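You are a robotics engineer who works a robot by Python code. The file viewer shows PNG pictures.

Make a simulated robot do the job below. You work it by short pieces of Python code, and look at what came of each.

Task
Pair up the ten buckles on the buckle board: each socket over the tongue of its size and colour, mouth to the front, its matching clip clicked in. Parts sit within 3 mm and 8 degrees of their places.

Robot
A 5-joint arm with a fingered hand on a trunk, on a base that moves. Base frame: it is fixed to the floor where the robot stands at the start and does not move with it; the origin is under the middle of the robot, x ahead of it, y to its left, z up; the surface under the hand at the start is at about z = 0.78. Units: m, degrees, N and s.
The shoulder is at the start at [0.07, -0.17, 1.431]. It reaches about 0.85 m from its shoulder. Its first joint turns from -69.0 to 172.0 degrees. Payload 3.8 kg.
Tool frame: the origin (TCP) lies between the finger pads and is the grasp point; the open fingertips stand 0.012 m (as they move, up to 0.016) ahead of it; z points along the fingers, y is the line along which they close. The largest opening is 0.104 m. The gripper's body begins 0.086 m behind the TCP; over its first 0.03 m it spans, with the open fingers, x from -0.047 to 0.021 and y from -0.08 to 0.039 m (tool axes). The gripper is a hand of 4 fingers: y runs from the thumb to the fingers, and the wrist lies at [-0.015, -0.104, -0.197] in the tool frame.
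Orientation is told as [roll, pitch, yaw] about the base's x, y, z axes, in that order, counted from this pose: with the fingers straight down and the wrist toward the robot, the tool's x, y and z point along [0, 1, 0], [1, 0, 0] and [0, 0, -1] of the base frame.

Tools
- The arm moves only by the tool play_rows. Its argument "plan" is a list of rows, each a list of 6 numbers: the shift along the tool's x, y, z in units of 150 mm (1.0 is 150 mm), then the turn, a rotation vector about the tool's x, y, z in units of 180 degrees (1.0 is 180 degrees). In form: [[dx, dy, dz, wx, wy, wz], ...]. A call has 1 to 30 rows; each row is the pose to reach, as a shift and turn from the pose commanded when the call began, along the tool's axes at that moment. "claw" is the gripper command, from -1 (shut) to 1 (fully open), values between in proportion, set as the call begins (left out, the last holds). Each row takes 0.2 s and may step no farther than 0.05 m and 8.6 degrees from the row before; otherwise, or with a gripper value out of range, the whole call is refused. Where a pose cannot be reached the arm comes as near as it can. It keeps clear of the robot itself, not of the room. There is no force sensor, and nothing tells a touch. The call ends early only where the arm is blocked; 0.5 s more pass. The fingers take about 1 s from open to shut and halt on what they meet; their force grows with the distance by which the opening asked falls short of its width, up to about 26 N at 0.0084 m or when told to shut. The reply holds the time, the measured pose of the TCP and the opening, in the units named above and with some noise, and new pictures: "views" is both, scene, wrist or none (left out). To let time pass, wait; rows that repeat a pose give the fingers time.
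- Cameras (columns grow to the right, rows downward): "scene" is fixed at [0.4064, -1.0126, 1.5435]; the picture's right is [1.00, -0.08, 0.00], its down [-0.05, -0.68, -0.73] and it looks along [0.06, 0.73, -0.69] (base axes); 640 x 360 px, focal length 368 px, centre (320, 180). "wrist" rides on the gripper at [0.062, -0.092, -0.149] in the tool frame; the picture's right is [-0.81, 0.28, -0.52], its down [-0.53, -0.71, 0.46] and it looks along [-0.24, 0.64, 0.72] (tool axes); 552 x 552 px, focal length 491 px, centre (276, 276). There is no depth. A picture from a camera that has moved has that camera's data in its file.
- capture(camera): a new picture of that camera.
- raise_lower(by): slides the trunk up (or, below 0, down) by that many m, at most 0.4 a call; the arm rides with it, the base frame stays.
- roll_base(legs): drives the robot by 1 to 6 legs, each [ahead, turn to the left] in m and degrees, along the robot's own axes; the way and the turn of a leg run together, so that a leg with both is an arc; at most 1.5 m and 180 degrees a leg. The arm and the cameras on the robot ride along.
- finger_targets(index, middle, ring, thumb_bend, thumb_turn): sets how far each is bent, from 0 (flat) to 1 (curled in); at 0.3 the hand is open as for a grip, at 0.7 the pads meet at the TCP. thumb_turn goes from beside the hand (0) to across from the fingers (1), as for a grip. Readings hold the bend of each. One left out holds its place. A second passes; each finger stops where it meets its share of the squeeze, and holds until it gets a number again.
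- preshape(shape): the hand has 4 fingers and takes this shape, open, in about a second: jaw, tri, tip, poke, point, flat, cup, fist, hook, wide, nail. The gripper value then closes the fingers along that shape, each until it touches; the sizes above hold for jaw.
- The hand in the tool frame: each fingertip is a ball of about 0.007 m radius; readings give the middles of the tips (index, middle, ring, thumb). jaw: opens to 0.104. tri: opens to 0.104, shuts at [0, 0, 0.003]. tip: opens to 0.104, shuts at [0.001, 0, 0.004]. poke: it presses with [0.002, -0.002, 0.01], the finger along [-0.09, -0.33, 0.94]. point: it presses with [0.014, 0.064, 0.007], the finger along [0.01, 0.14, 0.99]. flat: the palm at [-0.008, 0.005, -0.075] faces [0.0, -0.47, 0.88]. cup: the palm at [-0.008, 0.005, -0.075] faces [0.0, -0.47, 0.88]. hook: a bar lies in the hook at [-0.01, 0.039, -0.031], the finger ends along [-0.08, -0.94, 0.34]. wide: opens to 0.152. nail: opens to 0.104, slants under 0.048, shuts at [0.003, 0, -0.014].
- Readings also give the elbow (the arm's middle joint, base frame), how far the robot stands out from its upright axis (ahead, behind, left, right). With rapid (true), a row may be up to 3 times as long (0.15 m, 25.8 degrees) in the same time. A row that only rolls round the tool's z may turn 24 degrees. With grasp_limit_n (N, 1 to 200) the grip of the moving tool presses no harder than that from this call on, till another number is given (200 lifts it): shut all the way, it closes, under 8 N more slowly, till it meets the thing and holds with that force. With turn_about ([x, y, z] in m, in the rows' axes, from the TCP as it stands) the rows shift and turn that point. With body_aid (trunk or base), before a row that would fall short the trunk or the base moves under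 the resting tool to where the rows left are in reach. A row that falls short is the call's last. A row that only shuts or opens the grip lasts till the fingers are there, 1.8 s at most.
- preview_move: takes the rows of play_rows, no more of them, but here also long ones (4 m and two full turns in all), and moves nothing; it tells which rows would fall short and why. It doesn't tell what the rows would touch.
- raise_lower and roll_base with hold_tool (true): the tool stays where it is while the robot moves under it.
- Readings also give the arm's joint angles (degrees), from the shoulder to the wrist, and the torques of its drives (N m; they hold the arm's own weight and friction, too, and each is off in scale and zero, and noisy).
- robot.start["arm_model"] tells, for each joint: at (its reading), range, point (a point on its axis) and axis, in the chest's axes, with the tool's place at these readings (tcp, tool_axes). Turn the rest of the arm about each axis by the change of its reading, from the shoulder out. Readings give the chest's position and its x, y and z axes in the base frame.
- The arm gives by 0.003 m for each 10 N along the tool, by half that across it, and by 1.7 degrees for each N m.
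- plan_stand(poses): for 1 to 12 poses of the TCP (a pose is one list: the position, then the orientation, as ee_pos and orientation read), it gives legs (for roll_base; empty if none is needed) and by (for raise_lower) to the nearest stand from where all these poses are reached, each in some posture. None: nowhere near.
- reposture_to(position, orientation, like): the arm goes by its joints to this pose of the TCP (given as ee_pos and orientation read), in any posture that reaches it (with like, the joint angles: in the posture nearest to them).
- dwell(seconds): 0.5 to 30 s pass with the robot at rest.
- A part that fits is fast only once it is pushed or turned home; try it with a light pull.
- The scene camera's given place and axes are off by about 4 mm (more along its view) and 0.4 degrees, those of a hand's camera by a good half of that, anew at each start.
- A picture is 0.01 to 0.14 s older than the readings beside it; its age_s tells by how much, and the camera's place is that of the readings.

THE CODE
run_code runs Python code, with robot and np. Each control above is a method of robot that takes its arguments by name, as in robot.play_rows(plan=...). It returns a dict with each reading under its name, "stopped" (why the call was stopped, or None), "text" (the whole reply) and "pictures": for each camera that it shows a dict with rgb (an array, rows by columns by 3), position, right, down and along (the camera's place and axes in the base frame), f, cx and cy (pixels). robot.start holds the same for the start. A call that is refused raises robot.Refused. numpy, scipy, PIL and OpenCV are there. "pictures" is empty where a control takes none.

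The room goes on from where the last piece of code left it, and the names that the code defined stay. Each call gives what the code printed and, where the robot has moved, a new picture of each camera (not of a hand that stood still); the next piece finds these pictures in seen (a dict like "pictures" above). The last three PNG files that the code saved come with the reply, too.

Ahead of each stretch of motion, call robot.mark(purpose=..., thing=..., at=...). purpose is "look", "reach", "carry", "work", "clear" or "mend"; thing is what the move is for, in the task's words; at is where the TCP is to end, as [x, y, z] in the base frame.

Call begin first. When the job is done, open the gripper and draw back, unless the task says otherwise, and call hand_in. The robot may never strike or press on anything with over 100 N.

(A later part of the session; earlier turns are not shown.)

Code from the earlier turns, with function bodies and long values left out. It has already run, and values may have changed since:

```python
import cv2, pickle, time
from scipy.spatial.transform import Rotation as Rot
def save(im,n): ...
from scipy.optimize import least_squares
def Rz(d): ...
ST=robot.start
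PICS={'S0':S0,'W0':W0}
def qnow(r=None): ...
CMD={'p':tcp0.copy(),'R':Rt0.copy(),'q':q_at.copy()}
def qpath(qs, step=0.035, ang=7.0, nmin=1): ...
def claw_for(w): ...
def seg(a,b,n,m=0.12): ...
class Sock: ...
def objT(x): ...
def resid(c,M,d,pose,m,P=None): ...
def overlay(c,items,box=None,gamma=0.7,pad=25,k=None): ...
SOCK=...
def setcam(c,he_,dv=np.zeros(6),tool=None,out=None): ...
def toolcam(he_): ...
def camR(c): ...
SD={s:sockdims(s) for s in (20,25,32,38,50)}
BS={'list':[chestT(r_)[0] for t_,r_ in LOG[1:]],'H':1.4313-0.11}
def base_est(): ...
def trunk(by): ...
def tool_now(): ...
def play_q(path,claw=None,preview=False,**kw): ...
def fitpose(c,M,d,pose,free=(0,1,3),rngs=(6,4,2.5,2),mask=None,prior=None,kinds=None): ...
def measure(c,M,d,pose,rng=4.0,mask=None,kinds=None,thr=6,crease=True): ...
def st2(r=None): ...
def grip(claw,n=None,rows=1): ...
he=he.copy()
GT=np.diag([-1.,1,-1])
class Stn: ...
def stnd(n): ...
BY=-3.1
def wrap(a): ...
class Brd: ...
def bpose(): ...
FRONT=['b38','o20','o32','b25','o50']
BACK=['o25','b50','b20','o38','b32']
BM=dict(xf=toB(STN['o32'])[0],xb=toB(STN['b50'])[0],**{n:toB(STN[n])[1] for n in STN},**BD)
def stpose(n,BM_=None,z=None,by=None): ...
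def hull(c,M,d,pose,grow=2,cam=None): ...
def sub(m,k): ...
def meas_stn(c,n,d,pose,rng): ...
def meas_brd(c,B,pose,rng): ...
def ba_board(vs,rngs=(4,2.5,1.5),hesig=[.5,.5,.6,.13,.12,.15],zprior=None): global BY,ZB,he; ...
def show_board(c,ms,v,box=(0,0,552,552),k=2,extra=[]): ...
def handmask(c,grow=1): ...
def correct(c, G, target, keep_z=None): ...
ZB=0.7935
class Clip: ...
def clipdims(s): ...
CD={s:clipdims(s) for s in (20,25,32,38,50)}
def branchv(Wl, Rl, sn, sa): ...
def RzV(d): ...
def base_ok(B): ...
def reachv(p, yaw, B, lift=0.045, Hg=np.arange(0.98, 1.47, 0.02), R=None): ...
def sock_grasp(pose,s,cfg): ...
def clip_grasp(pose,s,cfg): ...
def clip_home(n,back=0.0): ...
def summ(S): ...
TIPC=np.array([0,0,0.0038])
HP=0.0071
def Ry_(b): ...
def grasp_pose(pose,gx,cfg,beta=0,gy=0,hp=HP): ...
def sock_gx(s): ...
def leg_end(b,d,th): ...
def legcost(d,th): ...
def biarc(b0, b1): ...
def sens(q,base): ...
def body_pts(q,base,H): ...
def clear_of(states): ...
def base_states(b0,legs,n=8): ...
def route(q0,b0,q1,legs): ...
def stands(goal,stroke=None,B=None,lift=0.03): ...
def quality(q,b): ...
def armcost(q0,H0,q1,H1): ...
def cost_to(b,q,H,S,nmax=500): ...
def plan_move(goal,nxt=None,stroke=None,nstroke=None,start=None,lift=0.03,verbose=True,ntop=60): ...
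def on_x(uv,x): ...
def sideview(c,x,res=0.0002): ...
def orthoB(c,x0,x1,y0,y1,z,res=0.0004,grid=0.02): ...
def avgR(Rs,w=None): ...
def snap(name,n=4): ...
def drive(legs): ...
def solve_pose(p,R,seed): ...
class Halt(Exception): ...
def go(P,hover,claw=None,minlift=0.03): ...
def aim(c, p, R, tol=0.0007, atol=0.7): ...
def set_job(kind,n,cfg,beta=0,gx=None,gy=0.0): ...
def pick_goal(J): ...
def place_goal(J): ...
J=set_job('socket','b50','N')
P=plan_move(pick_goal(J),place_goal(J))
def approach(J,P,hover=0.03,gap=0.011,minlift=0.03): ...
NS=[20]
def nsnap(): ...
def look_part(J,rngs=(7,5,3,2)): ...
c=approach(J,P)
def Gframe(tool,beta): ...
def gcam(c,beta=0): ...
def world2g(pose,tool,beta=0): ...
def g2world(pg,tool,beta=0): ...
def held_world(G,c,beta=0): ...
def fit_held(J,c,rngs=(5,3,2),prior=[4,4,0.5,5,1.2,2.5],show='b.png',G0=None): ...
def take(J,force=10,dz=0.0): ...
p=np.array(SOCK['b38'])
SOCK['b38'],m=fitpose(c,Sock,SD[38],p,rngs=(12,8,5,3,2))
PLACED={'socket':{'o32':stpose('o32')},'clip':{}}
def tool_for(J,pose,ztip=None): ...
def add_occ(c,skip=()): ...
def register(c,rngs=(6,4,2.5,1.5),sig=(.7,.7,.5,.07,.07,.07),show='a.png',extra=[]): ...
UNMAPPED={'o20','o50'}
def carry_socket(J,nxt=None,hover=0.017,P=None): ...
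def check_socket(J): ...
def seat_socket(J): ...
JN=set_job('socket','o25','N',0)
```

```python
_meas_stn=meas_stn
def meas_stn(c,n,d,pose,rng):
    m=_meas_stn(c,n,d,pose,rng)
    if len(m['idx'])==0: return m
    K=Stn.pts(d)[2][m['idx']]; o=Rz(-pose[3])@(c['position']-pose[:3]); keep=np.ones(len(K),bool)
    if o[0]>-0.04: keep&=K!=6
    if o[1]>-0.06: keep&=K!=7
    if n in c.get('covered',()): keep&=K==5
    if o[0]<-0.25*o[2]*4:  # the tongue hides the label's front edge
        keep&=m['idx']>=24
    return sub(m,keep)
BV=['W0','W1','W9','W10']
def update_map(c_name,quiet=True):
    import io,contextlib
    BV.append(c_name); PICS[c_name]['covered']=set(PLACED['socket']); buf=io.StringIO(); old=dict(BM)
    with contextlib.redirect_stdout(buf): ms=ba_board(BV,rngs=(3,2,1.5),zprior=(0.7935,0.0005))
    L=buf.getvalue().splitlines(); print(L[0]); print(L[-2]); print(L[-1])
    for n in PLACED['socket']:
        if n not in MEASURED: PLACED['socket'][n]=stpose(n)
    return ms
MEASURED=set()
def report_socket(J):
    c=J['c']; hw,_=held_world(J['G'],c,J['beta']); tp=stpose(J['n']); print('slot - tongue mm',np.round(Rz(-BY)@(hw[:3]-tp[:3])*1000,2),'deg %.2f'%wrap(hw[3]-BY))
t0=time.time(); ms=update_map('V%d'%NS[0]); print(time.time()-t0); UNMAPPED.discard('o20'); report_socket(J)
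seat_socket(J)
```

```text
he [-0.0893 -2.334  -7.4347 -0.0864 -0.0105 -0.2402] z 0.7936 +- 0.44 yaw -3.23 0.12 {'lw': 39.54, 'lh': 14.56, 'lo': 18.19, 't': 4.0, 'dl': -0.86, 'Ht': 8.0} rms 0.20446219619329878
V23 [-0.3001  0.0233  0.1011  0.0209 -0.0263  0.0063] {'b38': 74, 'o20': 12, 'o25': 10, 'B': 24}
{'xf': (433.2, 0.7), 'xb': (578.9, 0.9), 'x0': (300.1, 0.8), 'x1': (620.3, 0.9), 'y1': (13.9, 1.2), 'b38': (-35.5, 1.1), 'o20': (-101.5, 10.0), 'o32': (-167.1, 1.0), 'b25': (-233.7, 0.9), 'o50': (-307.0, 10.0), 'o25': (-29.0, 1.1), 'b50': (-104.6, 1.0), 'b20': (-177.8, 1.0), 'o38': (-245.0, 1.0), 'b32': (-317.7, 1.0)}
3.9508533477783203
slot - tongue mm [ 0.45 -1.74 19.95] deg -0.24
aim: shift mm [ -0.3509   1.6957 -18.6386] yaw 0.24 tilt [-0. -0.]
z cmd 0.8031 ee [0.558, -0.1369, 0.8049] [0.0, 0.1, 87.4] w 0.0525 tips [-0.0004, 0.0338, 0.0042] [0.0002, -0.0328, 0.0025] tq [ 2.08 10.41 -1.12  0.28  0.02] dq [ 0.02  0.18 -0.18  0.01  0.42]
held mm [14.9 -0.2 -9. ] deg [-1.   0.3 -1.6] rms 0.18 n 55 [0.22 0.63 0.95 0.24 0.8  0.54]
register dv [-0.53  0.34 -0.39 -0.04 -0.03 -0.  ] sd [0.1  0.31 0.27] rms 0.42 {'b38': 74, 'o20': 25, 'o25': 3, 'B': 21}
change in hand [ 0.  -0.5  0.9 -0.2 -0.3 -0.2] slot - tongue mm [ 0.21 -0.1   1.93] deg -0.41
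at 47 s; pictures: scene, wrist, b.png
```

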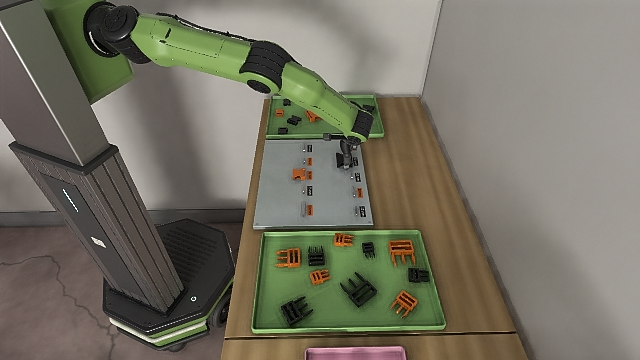

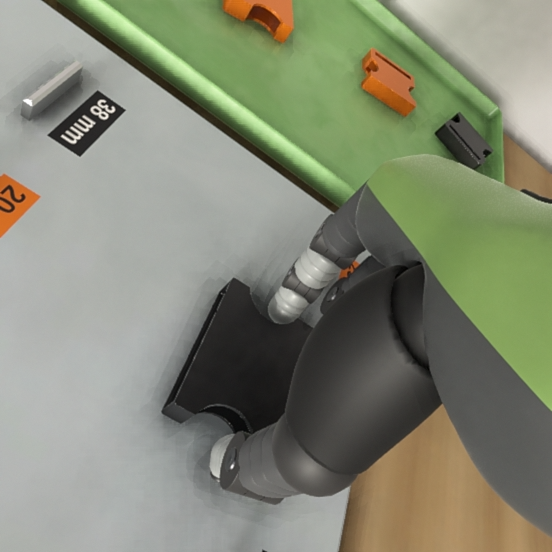

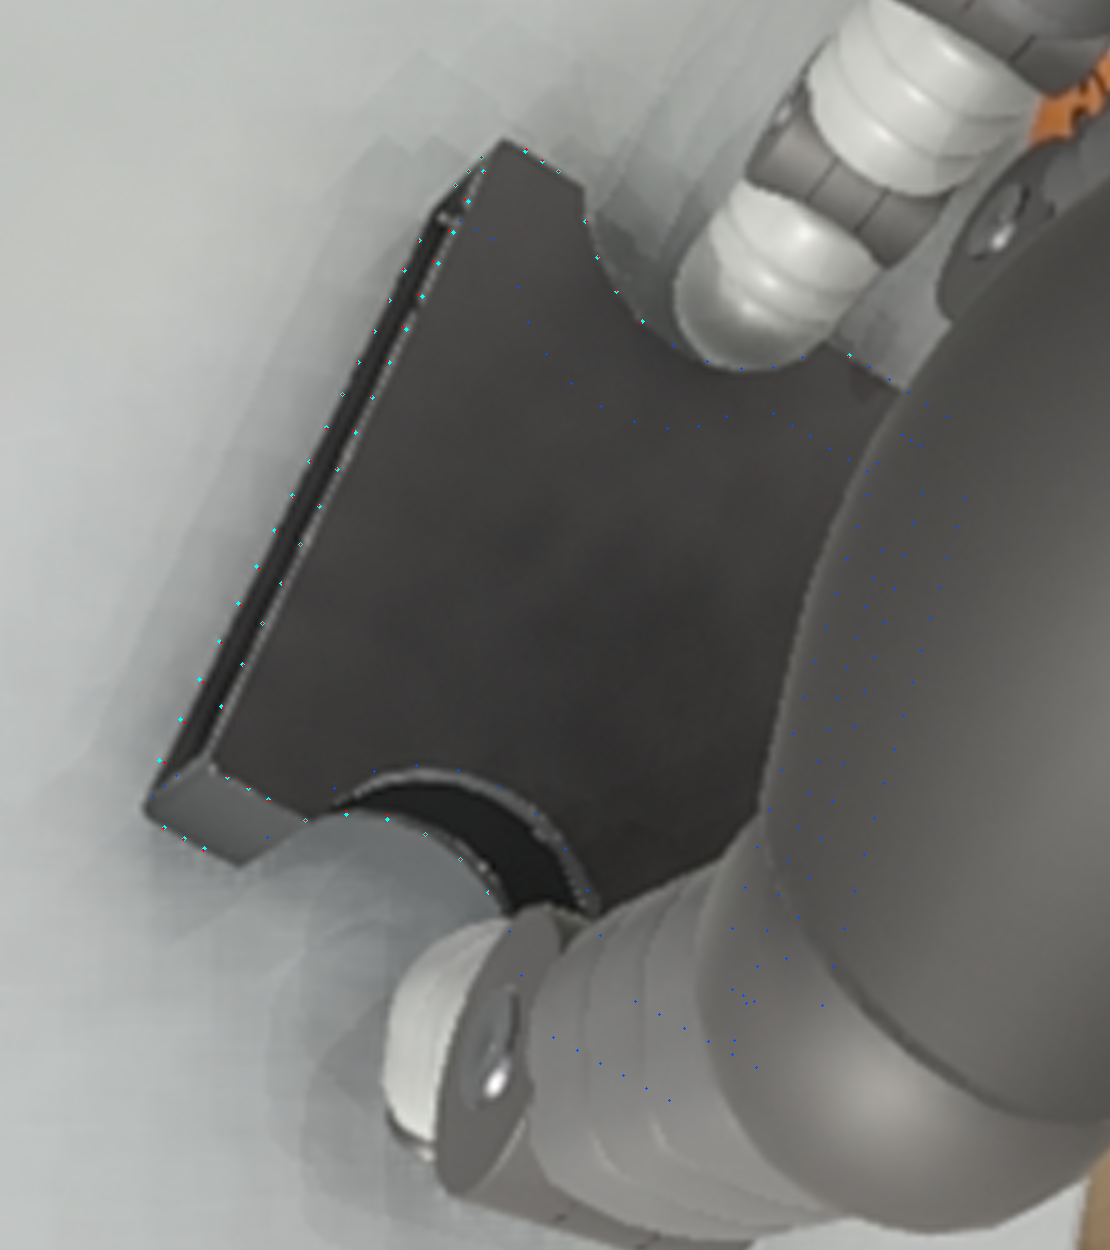

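```python
def release(J,gap=0.008):
    p=tool_now()[0]; robot.mark(purpose='clear',thing=J['name'],at=[float(p[0]),float(p[1]),float(p[2]+0.04)])
    r=grip(claw_for(J['d']['W']+gap)); st2()
    PLACED[J['kind']][J['n']]=stpose(J['n']) if J['kind']=='socket' else clip_home(J['n'])
    J['db'].pop(J['n'],None)
SOCK.pop('o32',None)
release(J); JP=J
c=J['c']
def remap_station(c,n,rngs=(14,9,5,3,2)):
    for rng in rngs:
        po=stpose(n); m=meas_stn(c,n,stnd(n),po,rng); Pp=Stn.pts(stnd(n))[0]
        def f(x):
            p=po.copy(); p[:3]+=Rz(BY)@[0,x[0]*1e-3,0]; return np.r_[resid(c,None,None,p,m,P=Pp),x[0]/20]
        sol=least_squares(f,[0.],loss='soft_l1'); BM[n]+=sol.x[0]*1e-3
    print(n,BM[n],len(m['idx']),np.sqrt(np.mean(sol.fun**2)))
remap_station(c,'o20')
ms=update_map('V%d'%NS[0])
save(show_board(c,ms,'V%d'%NS[0],box=(0,30,200,260),k=5),'a.png')
for cfg,b in (('N',0),('N',15),('N',25)):
    J=set_job('socket','o25',cfg,b); print(cfg,b); P=plan_move(pick_goal(J),place_goal(J))
    if P: plan_move(place_goal(J),start=(P['base'],P['q'],P['H']))
```

```text
z cmd 0.8031 ee [0.5579, -0.1371, 0.8044] [0.0, 0.1, 87.4] w 0.0663 tips [-0.0004, 0.0395, 0.0033] [-0.0007, -0.0414, 0.003] tq [ 2.69 11.09 -1.34  0.35  0.05] dq [ 0.02  0.18 -0.18 -0.09  0.42]
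o20 -0.10230699421321372 25 0.05873541908671262
he [-0.0805 -2.3189 -7.4187 -0.0768 -0.0324 -0.2446] z 0.7936 +- 0.43 yaw -3.26 0.12 {'lw': 39.55, 'lh': 14.6, 'lo': 18.2, 't': 4.0, 'dl': -0.8, 'Ht': 8.0} rms 0.2034745772195233
V24 [-0.3431 -0.0103 -0.1879 -0.0048 -0.0399 -0.0122] {'b38': 74, 'o20': 25, 'o25': 3, 'B': 21}
{'xf': (433.5, 0.7), 'xb': (579.2, 0.8), 'x0': (300.4, 0.7), 'x1': (620.6, 0.8), 'y1': (14.1, 1.1), 'b38': (-35.2, 1.0), 'o20': (-102.3, 1.0), 'o32': (-166.9, 0.9), 'b25': (-233.5, 0.9), 'o50': (-307.0, 10.0), 'o25': (-28.7, 1.0), 'b50': (-104.3, 1.0), 'b20': (-177.6, 0.9), 'o38': (-244.8, 0.9), 'b32': (-317.6, 1.0)}
N 0
cost 9.5 (4.5) legs [[0.0, 10.0]] base [-0.1422 -0.1142 72.3305] q [ 38.3  44.2  14.2 -44.5  65.4] H 1.301 Hc 1.337 base wall 0.218 sens [array([-1.62 , -0.701]), np.float64(0.002), np.float64(4.784)]
cost 3.1 (2.9) legs [] base [-0.1422 -0.1142 72.3305] q [-54.7  84.6  53.1  45.5  73. ] H 1.226 Hc 1.337 base wall 0.218 sens [array([-1.184, -0.227]), np.float64(-0.002), np.float64(4.509)]
N 15
cost 10.6 (3.4) legs [] base [-0.1422 -0.1142 62.3305] q [ 39.5  35.7  15.1 -30.3  69. ] H 1.325 Hc 1.370 base wall 0.177 sens [array([-1.251, -0.679]), np.float64(0.002), np.float64(12.934)]
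cost 6.0 (4.9) legs [] base [-0.1422 -0.1142 62.3305] q [-52.2 103.8  47.   69.7  93.4] H 1.082 Hc 1.370 base wall 0.177 sens [array([-2.351, -0.448]), np.float64(-0.004), np.float64(6.629)]
N 25
cost 12.8 (4.9) legs [[-0.12, 0.0]] base [-0.1979 -0.2205 62.3305] q [ 58.7  36.3  15.3 -38.7  64.2] H 1.165 Hc 1.256 base wall 0.149 sens [array([-2.685, -1.6  ]), np.float64(0.003), np.float64(8.437)]
cost 7.3 (6.1) legs [[0.24, -7.5]] base [-0.0729 -0.0158 54.8305] q [-56.2 101.8  53.8  74.3  89.9] H 1.118 Hc 1.235 base wall 0.260 sens [array([-1.673, -0.183]), np.float64(-0.003), np.float64(5.293)]
at 48 s; pictures: scene, wrist, a.png
```

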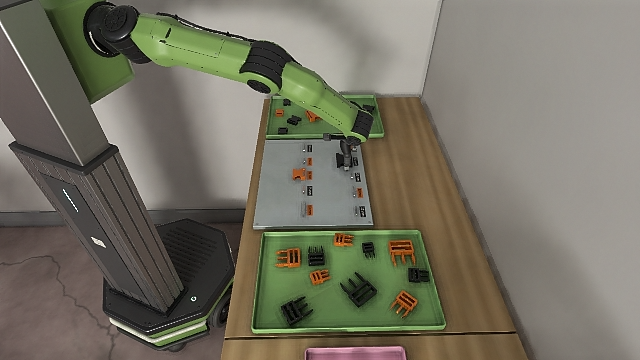

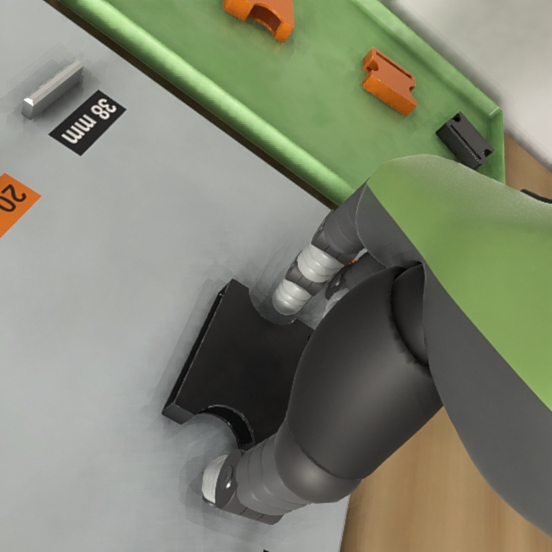

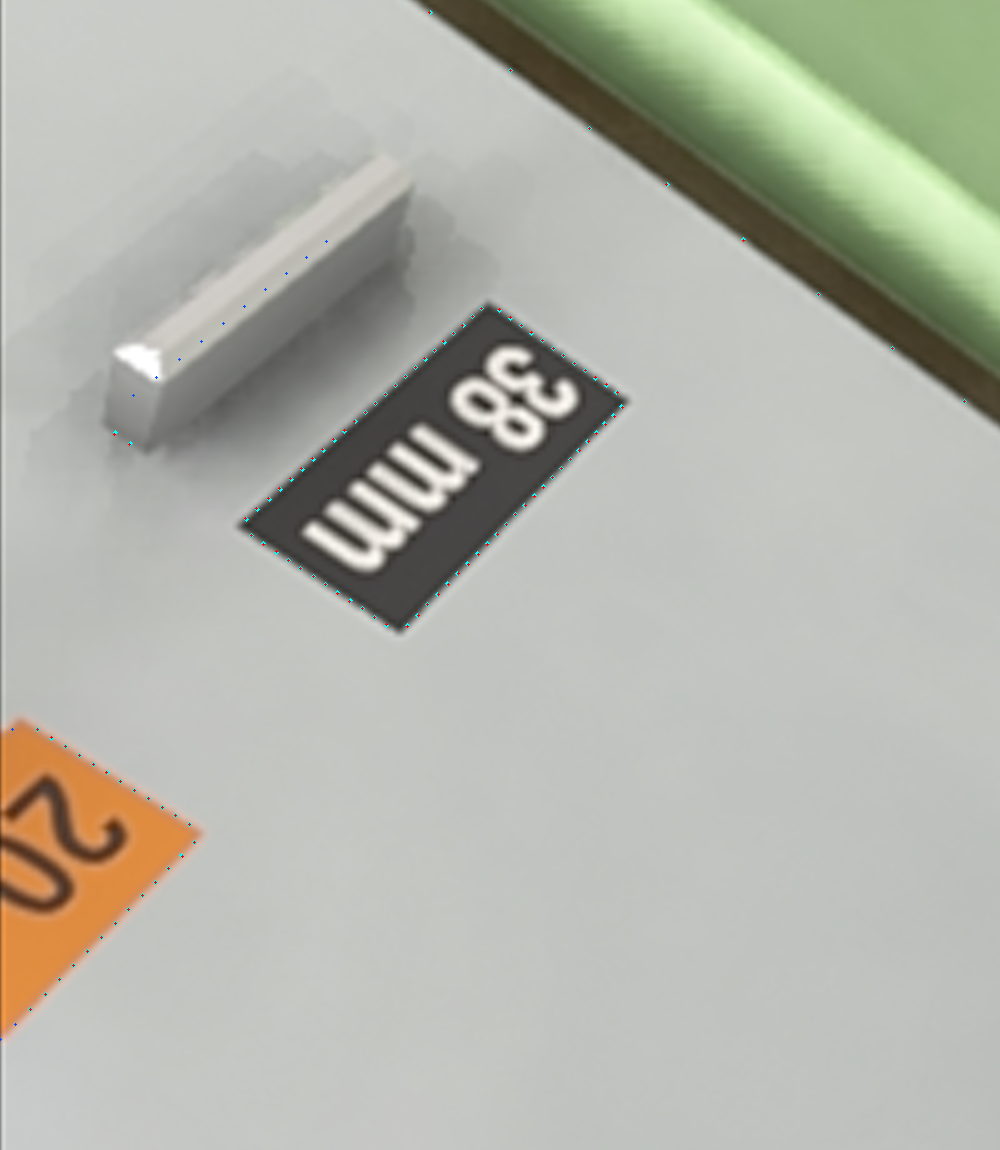

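```python
def verify_last(c):
    J=JP; kind,n=J['kind'],J['n']; PICS['last']=c
    register(c,show=None)
    mk=handmask(c); po,m=fitpose(c,J['M'],J['d'],PLACED[kind][n],rngs=(5,3,2),mask=mk); tp=stpose(n) if kind=='socket' else clip_home(n)
    print('CHECK',J['name'],'off mm',np.round(Rz(-BY)@(po[:3]-tp[:3])*1000,2),'deg %.1f'%wrap(po[3]-BY),'rms %.2f n %d'%(m['rms'],m['n']))
    items=[(J['M'],J['d'],po,m)]
    if kind=='clip': items.append((Sock,SD[J['s']],PLACED['socket'][n],None))
    if m['n']>35 and m['rms']<0.5:
        PLACED[kind][n]=po
        if kind=='socket': MEASURED.add(n)
    save(overlay(c,items,pad=30,k=5),'c.png')
def go(P,hover,claw=None,minlift=0.03,after_lift=None):
    Hl=min(1.487,max(P['Hc'],BS['H']+minlift,P['H']+hover)); by=Hl-BS['H']
    while by>1e-4:
        s_=min(by,0.4); r=trunk(s_); by-=s_
        if r['stopped']: raise Halt
    if after_lift: after_lift()
    def arm(q):
        path=qpath([q]); pv=play_q(path[:30],preview=True)
        if 'would fall short' in pv: print(pv['text']); raise Halt
        r=play_q(path,claw=claw)
        if r['stopped'] or np.abs(qnow()-CMD['q']).max()>2: raise Halt
    if P['order']=='arm': arm(P['q'])
    if P['legs']:
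        r=drive(P['legs']); print('base',base_est(),'miss',base_est()-P['base'])
        if r['stopped']: raise Halt
    q,H=solve_pose(*P['goal'],np.r_[P['q'],P['H']])
    if P['order']=='base': arm(q)
    elif np.abs(q-CMD['q']).max()>1.0: play_q(qpath([q]))
    z=tool_now()[0][2]; by=P['goal'][0][2]+hover-z
    if by<0 or z<P['goal'][0][2]+hover-0.012:
        by=min(by,1.487-BS['H'])
        while abs(by)>1e-4:
            s_=np.clip(by,-0.4,0.4); r=trunk(s_); by-=s_
    st2()
def approach(J,P,hover=0.03,gap=0.011,minlift=0.03,verify=True):
    J['open']=J['d']['W']+gap
    def al():
        if verify:
            try: verify_last(nsnap())
            except Exception as e: print('verify failed',e)
        robot.mark(purpose='reach',thing=J['name'],at=[float(x) for x in P['goal'][0]])
    go(P,hover,claw=claw_for(J['open']),minlift=minlift,after_lift=al)
    return look_part(J)
J=set_job('socket','o25','N',0); P=plan_move(pick_goal(J),place_goal(J))
c=approach(J,P)
```

```text
cost 9.5 (4.5) legs [[0.0, 10.0]] base [-0.1422 -0.1142 72.3305] q [ 38.3  44.2  14.2 -44.5  65.4] H 1.301 Hc 1.337 base wall 0.218 sens [array([-1.62 , -0.701]), np.float64(0.002), np.float64(4.784)]
register dv [-0.55  0.4   0.32 -0.03 -0.01  0.1 ] sd [0.2  0.19 0.21] rms 0.19 {'b38': 72, 'o25': 74, 'b50': 45, 'B': 38}
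CHECK black 50 mm socket off mm [0.55 0.11 0.  ] deg 0.9 rms 0.40 n 128
base [-0.1426 -0.1161 72.2608] miss [-0.0004 -0.0019 -0.0697]
!! joints off [-0.34    0.0765  0.8895 -0.5456  0.2462]
z cmd 0.8267 ee [0.6585, 0.0673, 0.8292] [0.2, -0.2, -18.8] w 0.0434 tips [-0.0001, 0.0291, 0.0041] [0.0001, -0.0291, 0.0031] tq [ 9.14 12.64  4.84  0.41  0.09] dq [-0.14  0.08  0.39 -0.15  0.15]
fit [   0.6553    0.055     0.7858 -109.1443] moved mm [ 0.2867 -0.9834] deg -0.3 rms 0.31 n 101 [0.0697 0.0577 0.2478]
at 57 s; pictures: scene, wrist, c.png, a.png
```

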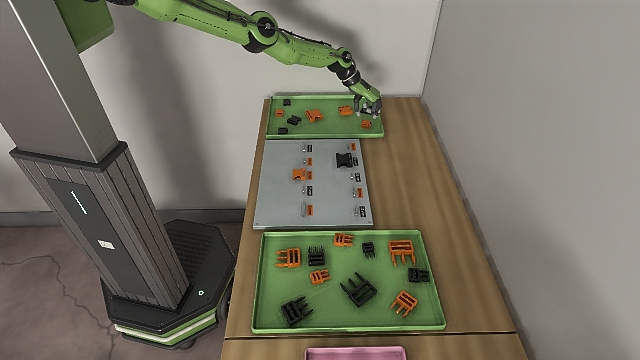

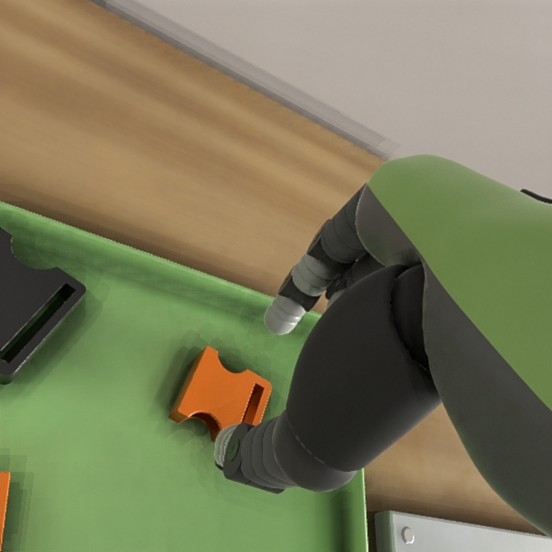

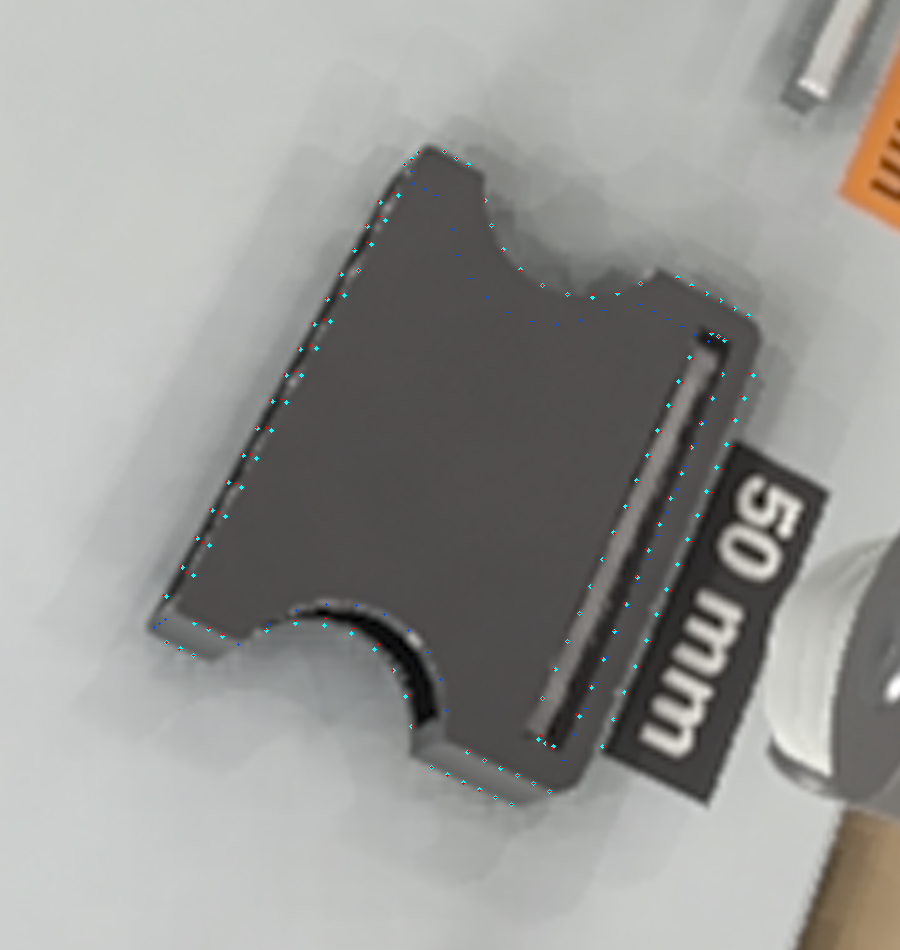

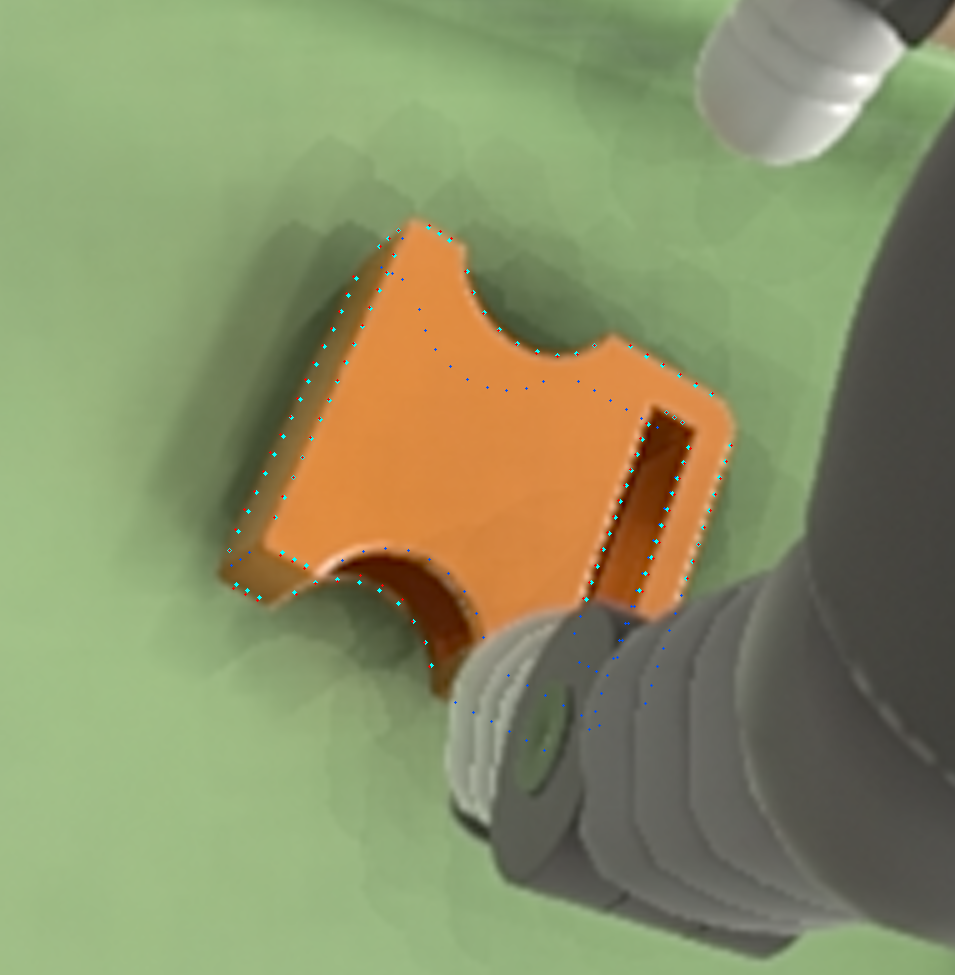

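```python
J['gy']=-0.0015
take(J)
JN=set_job('socket','b38','N',15)
if abs(J['w']-(J['d']['W']-0.005))<0.003: carry_socket(J,pick_goal(JN))
```

```text
aim: shift mm [ -1.5911  -2.3161 -32.0112] yaw -0.33 tilt [-0.0778  0.2514]
z cmd 0.7947 ee [0.6561, 0.0642, 0.7979] [0.2, -0.2, -18.8] w 0.0434 tips [-0.0001, 0.0291, 0.0041] [0.0001, -0.0291, 0.0031] tq [ 9.83 12.05  4.63  0.49  0.04] dq [-0.03 -0.01 -0.15  0.61 -0.18]
!! joints off [-0.0298 -0.0128 -0.1488  0.6084 -0.1818]
z cmd 0.7947 ee [0.6563, 0.0645, 0.7975] [0.2, -0.2, -18.8] w 0.0299 tips [0.0006, 0.0222, 0.0042] [-0.0001, -0.0207, 0.0025] tq [ 9.17 12.45  5.1   0.42  0.06] dq [-0.03 -0.01 -0.15  0.61 -0.18]
expected [  9.8   1.9 -10.1] [-0.4 -0.2 -0.2]
held mm [  9.5   1.2 -10.5] deg [0.4 0.7 0.4] rms 0.31 n 69 [0.21 0.31 0.38 0.38 0.64 0.63]
cost 7.5 (2.9) legs [] base [-0.1425 -0.1148 72.2548] q [-54.6  84.6  53.2  45.3  73.3] H 1.227 Hc 1.339 base wall 0.217 sens [array([-1.185, -0.227]), np.float64(-0.002), np.float64(4.507)]
z cmd 0.8218 ee [0.5692, -0.0619, 0.8245] [0.0, -0.1, 86.4] w 0.0286 tips [0.0006, 0.0222, 0.0042] [-0.0001, -0.0207, 0.0025] tq [ 1.2  11.11 -1.05  0.28  0.01] dq [ 0.03  0.26 -0.43  0.48  0.12]
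held mm [  9.6   0.8 -10.6] deg [0.7 0.6 0.6] rms 0.38 n 69 [0.2  0.29 0.37 0.37 0.72 0.6 ]
register dv [-0.38  0.03 -0.53 -0.02 -0.02  0.04] sd [0.36 0.29 0.41] rms 0.36 {'o25': 6, 'B': 16}
slot - tongue mm [ 2.18  0.41 19.58] deg 0.47
at 68 s; pictures: scene, wrist, b.png, a.png
```

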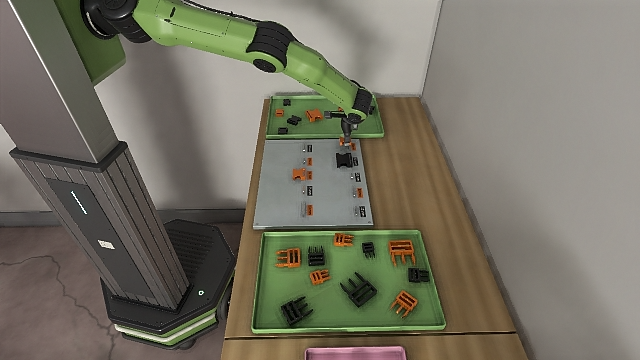

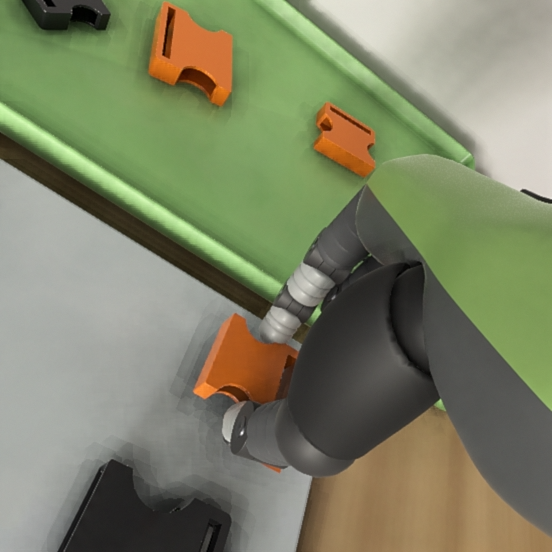

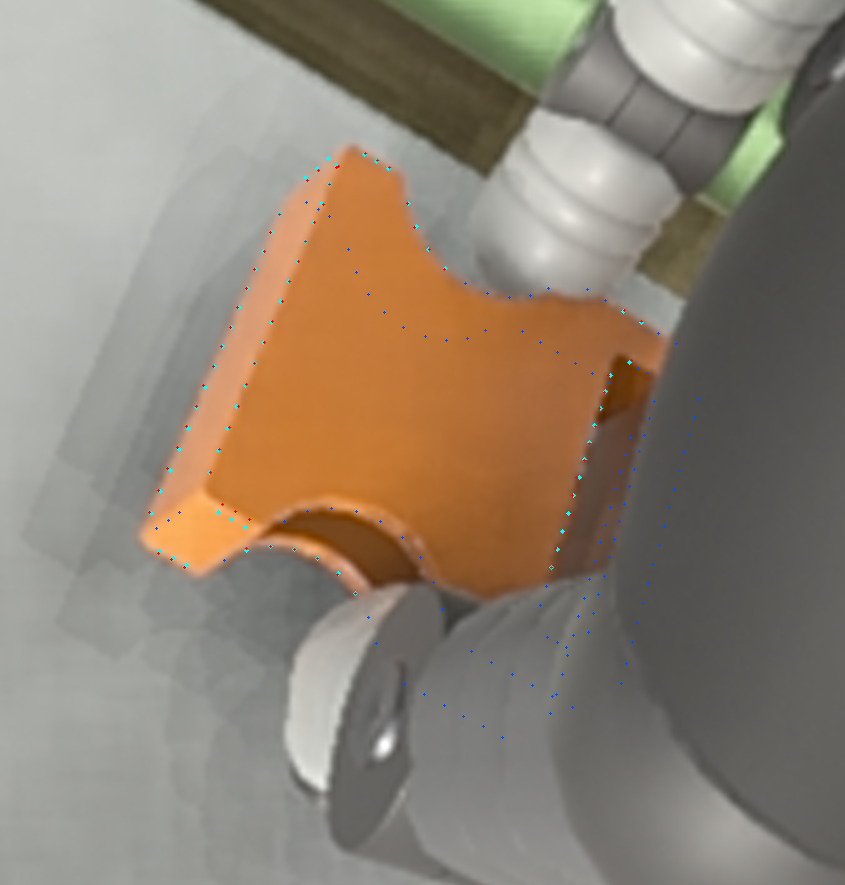

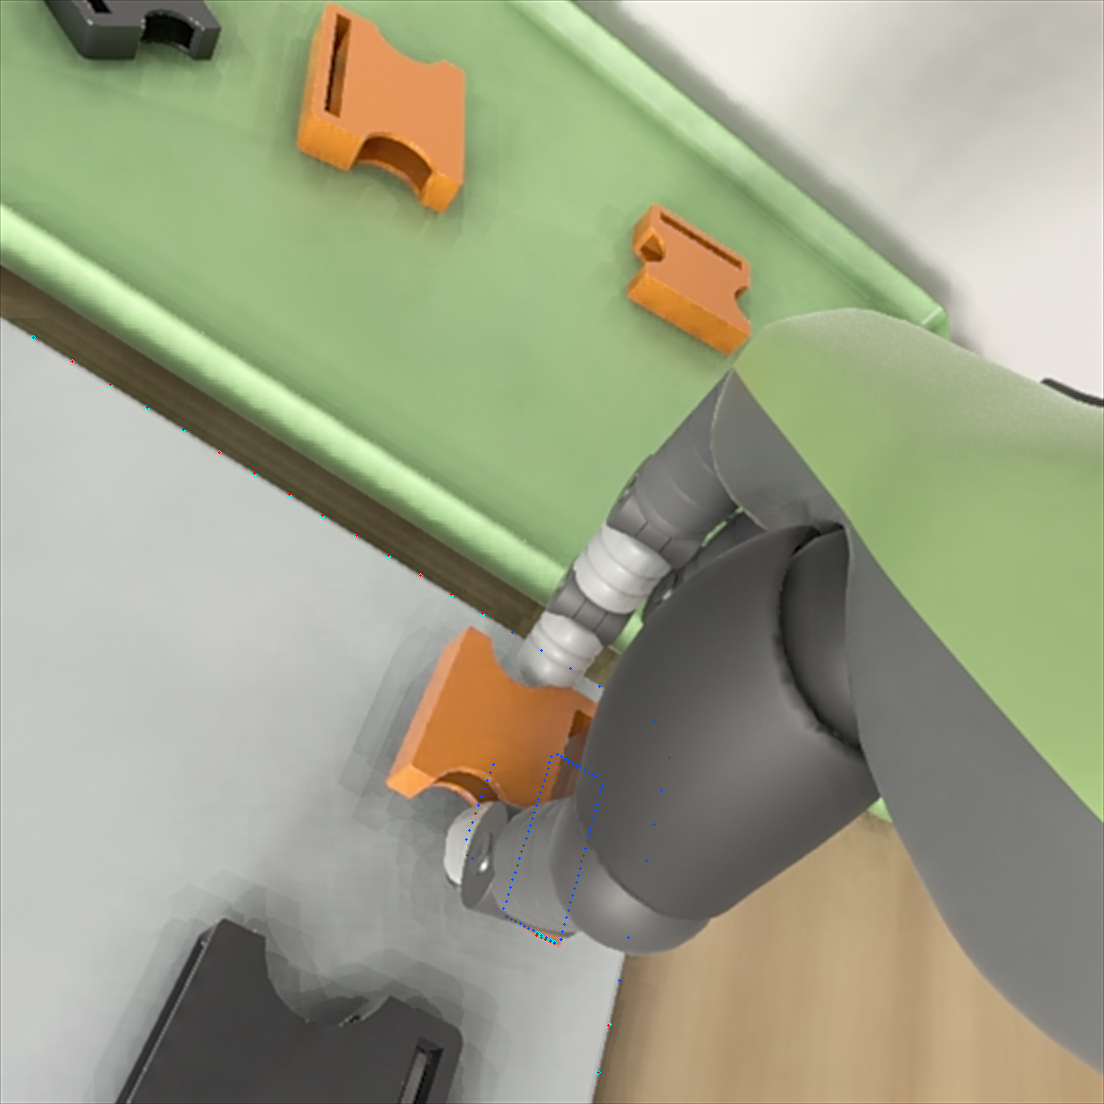

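```python
def _bpts(d):
    P=[];T=[];K=[]
    def add(pt,k): P.append(pt[0]);T.append(pt[1]);K.extend([k]*len(pt[0]))
    add(seg([d['x0'],d['y0'],0],[d['x0'],d['y1'],0],70,0.015),5); add(seg([d['x1'],d['y0'],0],[d['x1'],d['y1'],0],90,0.015),5)
    add(seg([d['x0'],d['y1'],0],[d['x1'],d['y1'],0],50,0.015),5); add(seg([d['x0'],d['y0'],0],[d['x1'],d['y0'],0],36,0.02),8)
    return np.vstack(P),np.vstack(T),np.array(K)
Brd.pts=staticmethod(_bpts)
OFFS={('socket','b50'):np.array([0.00055,0.0001,0.9])}
def nominal(kind,n): return stpose(n) if kind=='socket' else clip_home(n)
def refresh():
    for kind in PLACED:
        for n in PLACED[kind]:
            p=nominal(kind,n); o=OFFS.get((kind,n),np.zeros(3)); p[:3]+=Rz(BY)@[o[0],o[1],0]; p[3]+=o[2]; PLACED[kind][n]=p
def register(c,rngs=(6,4,2.5,1.5),sig=(.7,.7,.5,.07,.07,.07),show='a.png',extra=[],ignore=()):
    refresh(); dv=np.zeros(6); held=c.get('held',c.get('occ',np.zeros((552,552),np.uint8))); c['held']=held; c['occ']=held; add_occ(c); names=[n for n in FRONT+BACK if n not in UNMAPPED]
    c['covered']=set(PLACED['socket']); hm=handmask(c,2)|held
    for rng in rngs:
        setcam(c,he,dv); ms={}
        for n in names:
            m=meas_stn(c,n,stnd(n),stpose(n),rng)
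            if len(m['idx'])>=3: ms[n]=(Stn,stnd(n),stpose(n),m)
        m=meas_brd(c,BM,bpose(),rng)
        if len(m['idx'])>=3: ms['B']=(Brd,BM,bpose(),m)
        for (kind,n) in OFFS:
            if kind!='socket' or n in ignore or n in PLACED['clip']: continue
            po=PLACED[kind][n]
            if camR(c)[2]@(po[:3]-c['position'])<0.08 or rng>4: continue
            m=measure(c,Sock,SD[int(n[1:])],po,rng=rng,mask=hm,kinds=[0,2])
            if len(m['idx'])>=8: m['w']=m['w']*0.35; ms['s'+n]=(Sock,SD[int(n[1:])],po,m)
        if not ms: print('nothing seen'); continue
        L=[(M.pts(d)[0],po,m) for M,d,po,m in ms.values()]
        def f(x):
            cc=setcam(c,he,x,out={}); e=np.concatenate([resid(cc,None,None,po,m,P=P) for P,po,m in L])/0.7
            return np.r_[e/(1+(e/(0.5*rng))**2)**0.25,x/np.array(sig)]
        sol=least_squares(f,dv); dv=sol.x
    setcam(c,he,dv); c['dv']=dv
    if ms:
        e=np.concatenate([resid(c,None,None,po,m,P=P) for P,po,m in L])
        print('register dv',np.round(dv,2),'sd',np.round(np.sqrt(np.diag(np.linalg.inv(sol.jac.T@sol.jac)))[:3],2),'rms %.2f'%np.sqrt(np.mean(e**2)),{n:len(v[3]['idx']) for n,v in ms.items()})
        if show: save(overlay(c,list(ms.values())+extra,box=(0,0,552,552),k=2),show)
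    return dv
_fit_held=fit_held
def fit_held(J,c,**kw):
    G=_fit_held(J,c,**kw); c['held']=c['occ']; return G
def verify_last(c):
    J=JP; kind,n=J['kind'],J['n']
    register(c,show=None,ignore=(n,))
    mk=handmask(c); po,m=fitpose(c,J['M'],J['d'],PLACED[kind][n],rngs=(5,3,2),mask=mk); tp=nominal(kind,n); off=Rz(-BY)@(po[:3]-tp[:3])
    print('CHECK',J['name'],'off mm',np.round(off*1000,2),'deg %.1f'%wrap(po[3]-BY),'rms %.2f n %d'%(m['rms'],m['n']))
    items=[(J['M'],J['d'],po,m)]
    if kind=='clip': items.append((Sock,SD[J['s']],PLACED['socket'][n],None))
    if m['n']>45 and m['rms']<0.5: OFFS[kind,n]=np.array([off[0],off[1],wrap(po[3]-BY)]); refresh()
    save(overlay(c,items,pad=30,k=5),'c.png')
c=J['c']; c['held']=hull(c,J['M'],J['d'],J['G'],cam=gcam(c,J['beta']))
register(c); report_socket(J)
seat_socket(J)
```

```text
register dv [-0.34  0.12 -0.64 -0.03 -0.03  0.05] sd [0.24 0.19 0.33] rms 0.23 {'o25': 6, 'B': 24, 'sb50': 34}
slot - tongue mm [ 2.21  0.51 19.46] deg 0.48
aim: shift mm [ -2.2393  -0.2999 -18.8059] yaw -0.48 tilt [0. 0.]
z cmd 0.8030 ee [0.5672, -0.062, 0.8059] [0.0, 0.1, 85.9] w 0.0286 tips [0.0006, 0.0222, 0.0042] [-0.0001, -0.0207, 0.0025] tq [ 0.67 11.11 -1.22  0.31  0.01] dq [ 0.1   0.25 -0.42  0.45  0.22]
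held mm [ 10.    2.2 -12.3] deg [1.3 2.1 1. ] rms 0.42 n 69 [0.26 0.43 0.55 0.39 0.85 0.64]
register dv [ 0.63  0.11 -0.27 -0.03 -0.03  0.03] sd [0.25 0.21 0.31] rms 0.17 {'B': 23, 'sb50': 34}
change in hand [ 0.4  1.4 -1.7  0.5  1.5  0.5] slot - tongue mm [ 0.87  1.28 -0.62] deg 0.44
at 70 s; pictures: scene, wrist, a.png, b.png
```

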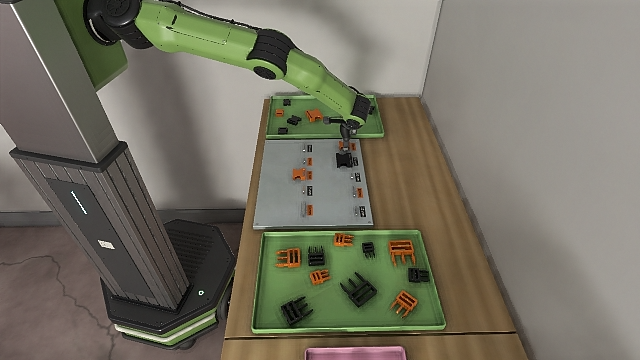

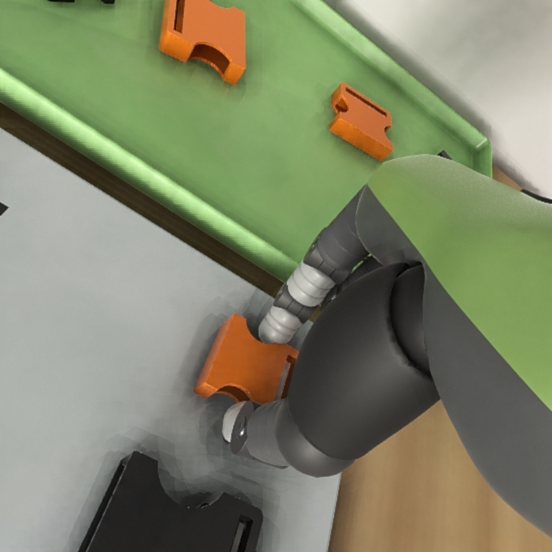

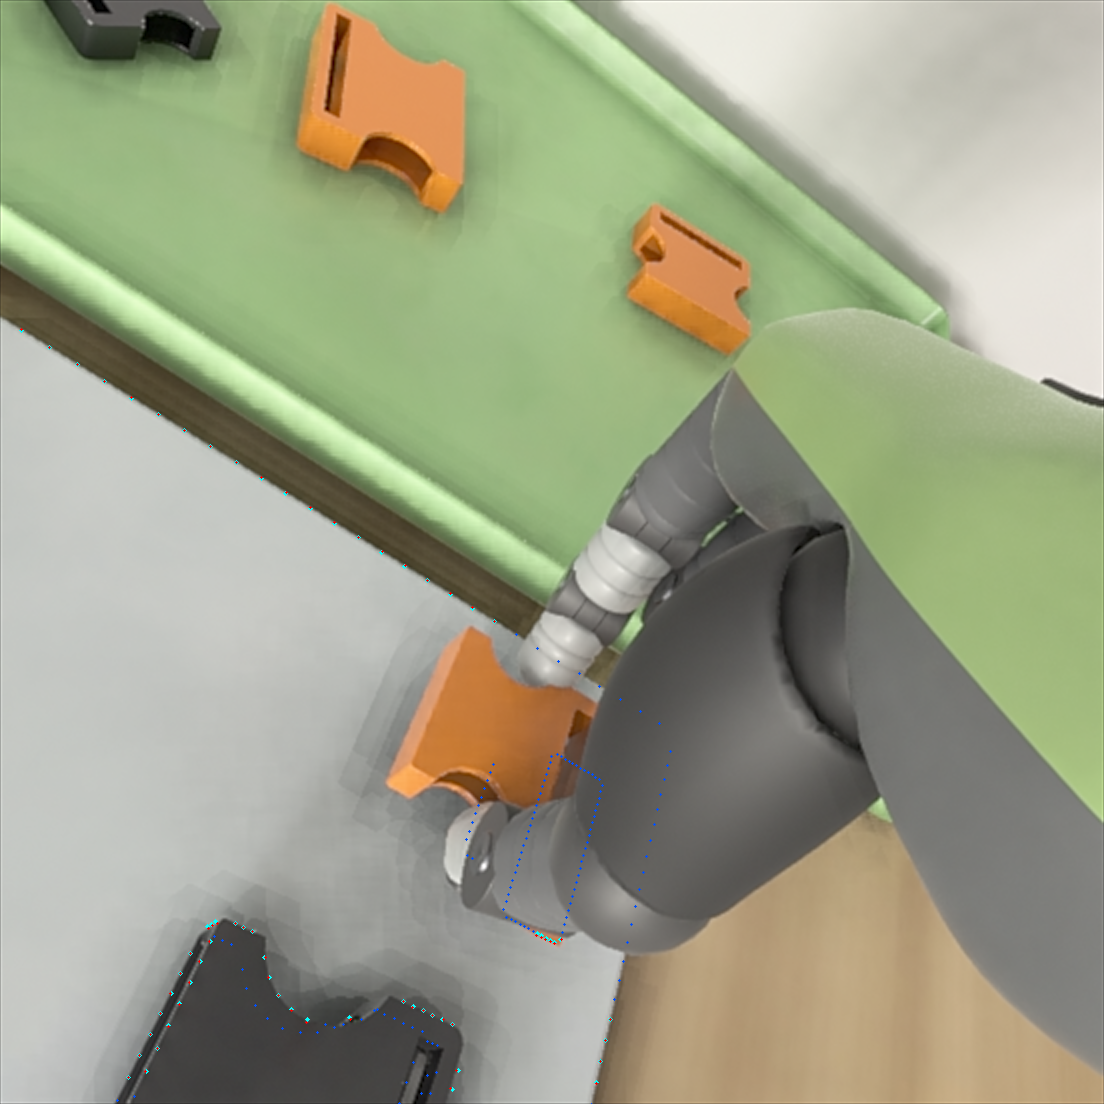

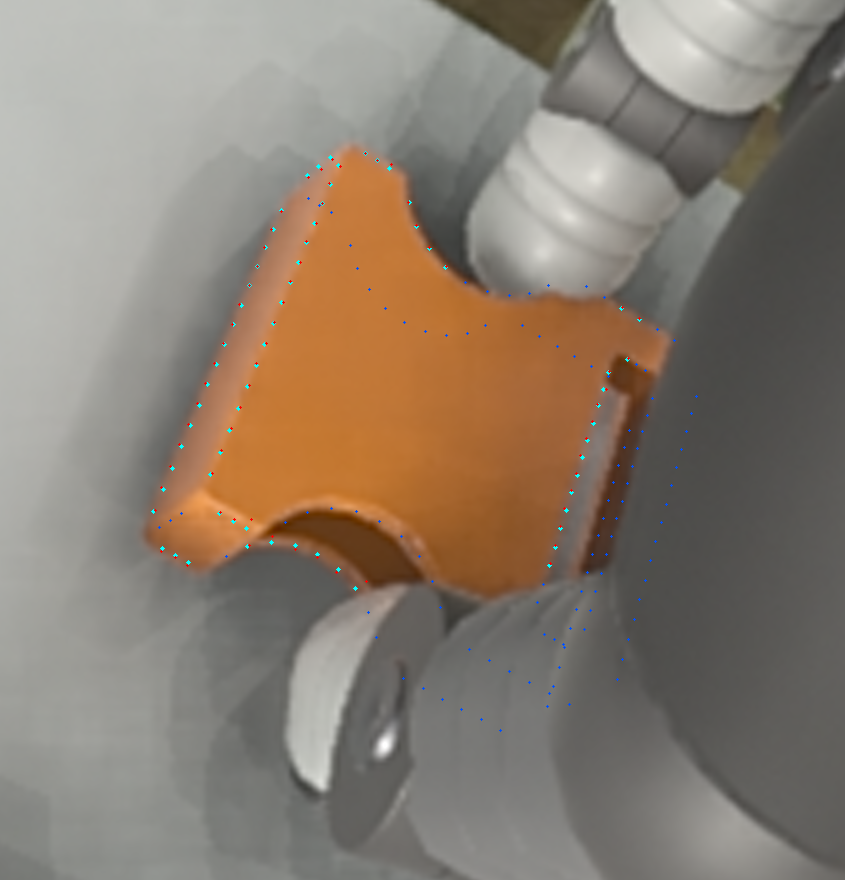

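```python
release(J); JP=J
def best_plan(kind,n,opts,**kw):
    R_=[]
    for cfg,b in opts:
        Jx=set_job(kind,n,cfg,b,**kw); stroke=None if kind=='socket' else Rz(BY)@[Jx['d']['Lp']+0.006,0,0]
        Px=plan_move(pick_goal(Jx),place_goal(Jx),nstroke=stroke,verbose=False)
        if Px is None: print(cfg,b,'no pick'); continue
        P2=plan_move(place_goal(Jx),stroke=stroke,start=(Px['base'],Px['q'],Px['H']),verbose=False)
        if P2 is None: print(cfg,b,'no place'); continue
        tot=Px['c']+quality(Px['q'],Px['base'])+P2['cost']+abs(b)*0.05
        print(cfg,b,'total %.1f'%tot,'| legs',np.round(Px['legs'],2).tolist(),'base',np.round(Px['base'],2),'q',np.round(Px['q']),'H %.2f/%.2f wall %.3f'%(Px['H'],Px['Hc'],Px['wall']),Px['order'],'| legs',np.round(P2['legs'],2).tolist(),'q',np.round(P2['q']),'H %.2f/%.2f'%(P2['H'],P2['Hc']))
        R_.append((tot,Jx,Px))
    if not R_: return None,None
    t=min(R_,key=lambda t:t[0]); return t[1],t[2]
J,P=best_plan('socket','b38',[('N',10),('N',15),('N',20),('N',25)])
```

```text
z cmd 0.8030 ee [0.5671, -0.0622, 0.8055] [0.0, 0.1, 85.9] w 0.0393 tips [0.0005, 0.028, 0.0034] [-0.0005, -0.0281, 0.0018] tq [ 1.05 11.44 -1.42  0.31  0.07] dq [ 0.1   0.25 -0.42  0.45  0.12]
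N 10 total 8.7 | legs [[0.02, 2.5]] base [-0.14 -0.1  74.75] q [ 43.  46.  19. -50.  74.] H 1.24/1.28 wall 0.294 base | legs [] q [-60.  71.  73.  33.  67.] H 1.32/1.36
N 15 total 7.6 | legs [] base [-0.14 -0.11 72.25] q [ 43.  43.  24. -49.  76.] H 1.23/1.28 wall 0.280 base | legs [] q [-60.  78.  74.  37.  74.] H 1.29/1.33
N 20 total 7.3 | legs [] base [-0.14 -0.11 72.25] q [ 43.  43.  17. -38.  80.] H 1.26/1.31 wall 0.267 base | legs [] q [-60.  80.  71.  44.  79.] H 1.27/1.32
N 25 total 9.0 | legs [[0.0, -2.5]] base [-0.14 -0.11 69.75] q [ 41.  40.  20. -34.  83.] H 1.26/1.32 wall 0.253 base | legs [] q [-60.  84.  70.  50.  84.] H 1.25/1.31
at 71 s; pictures: scene, wrist
```

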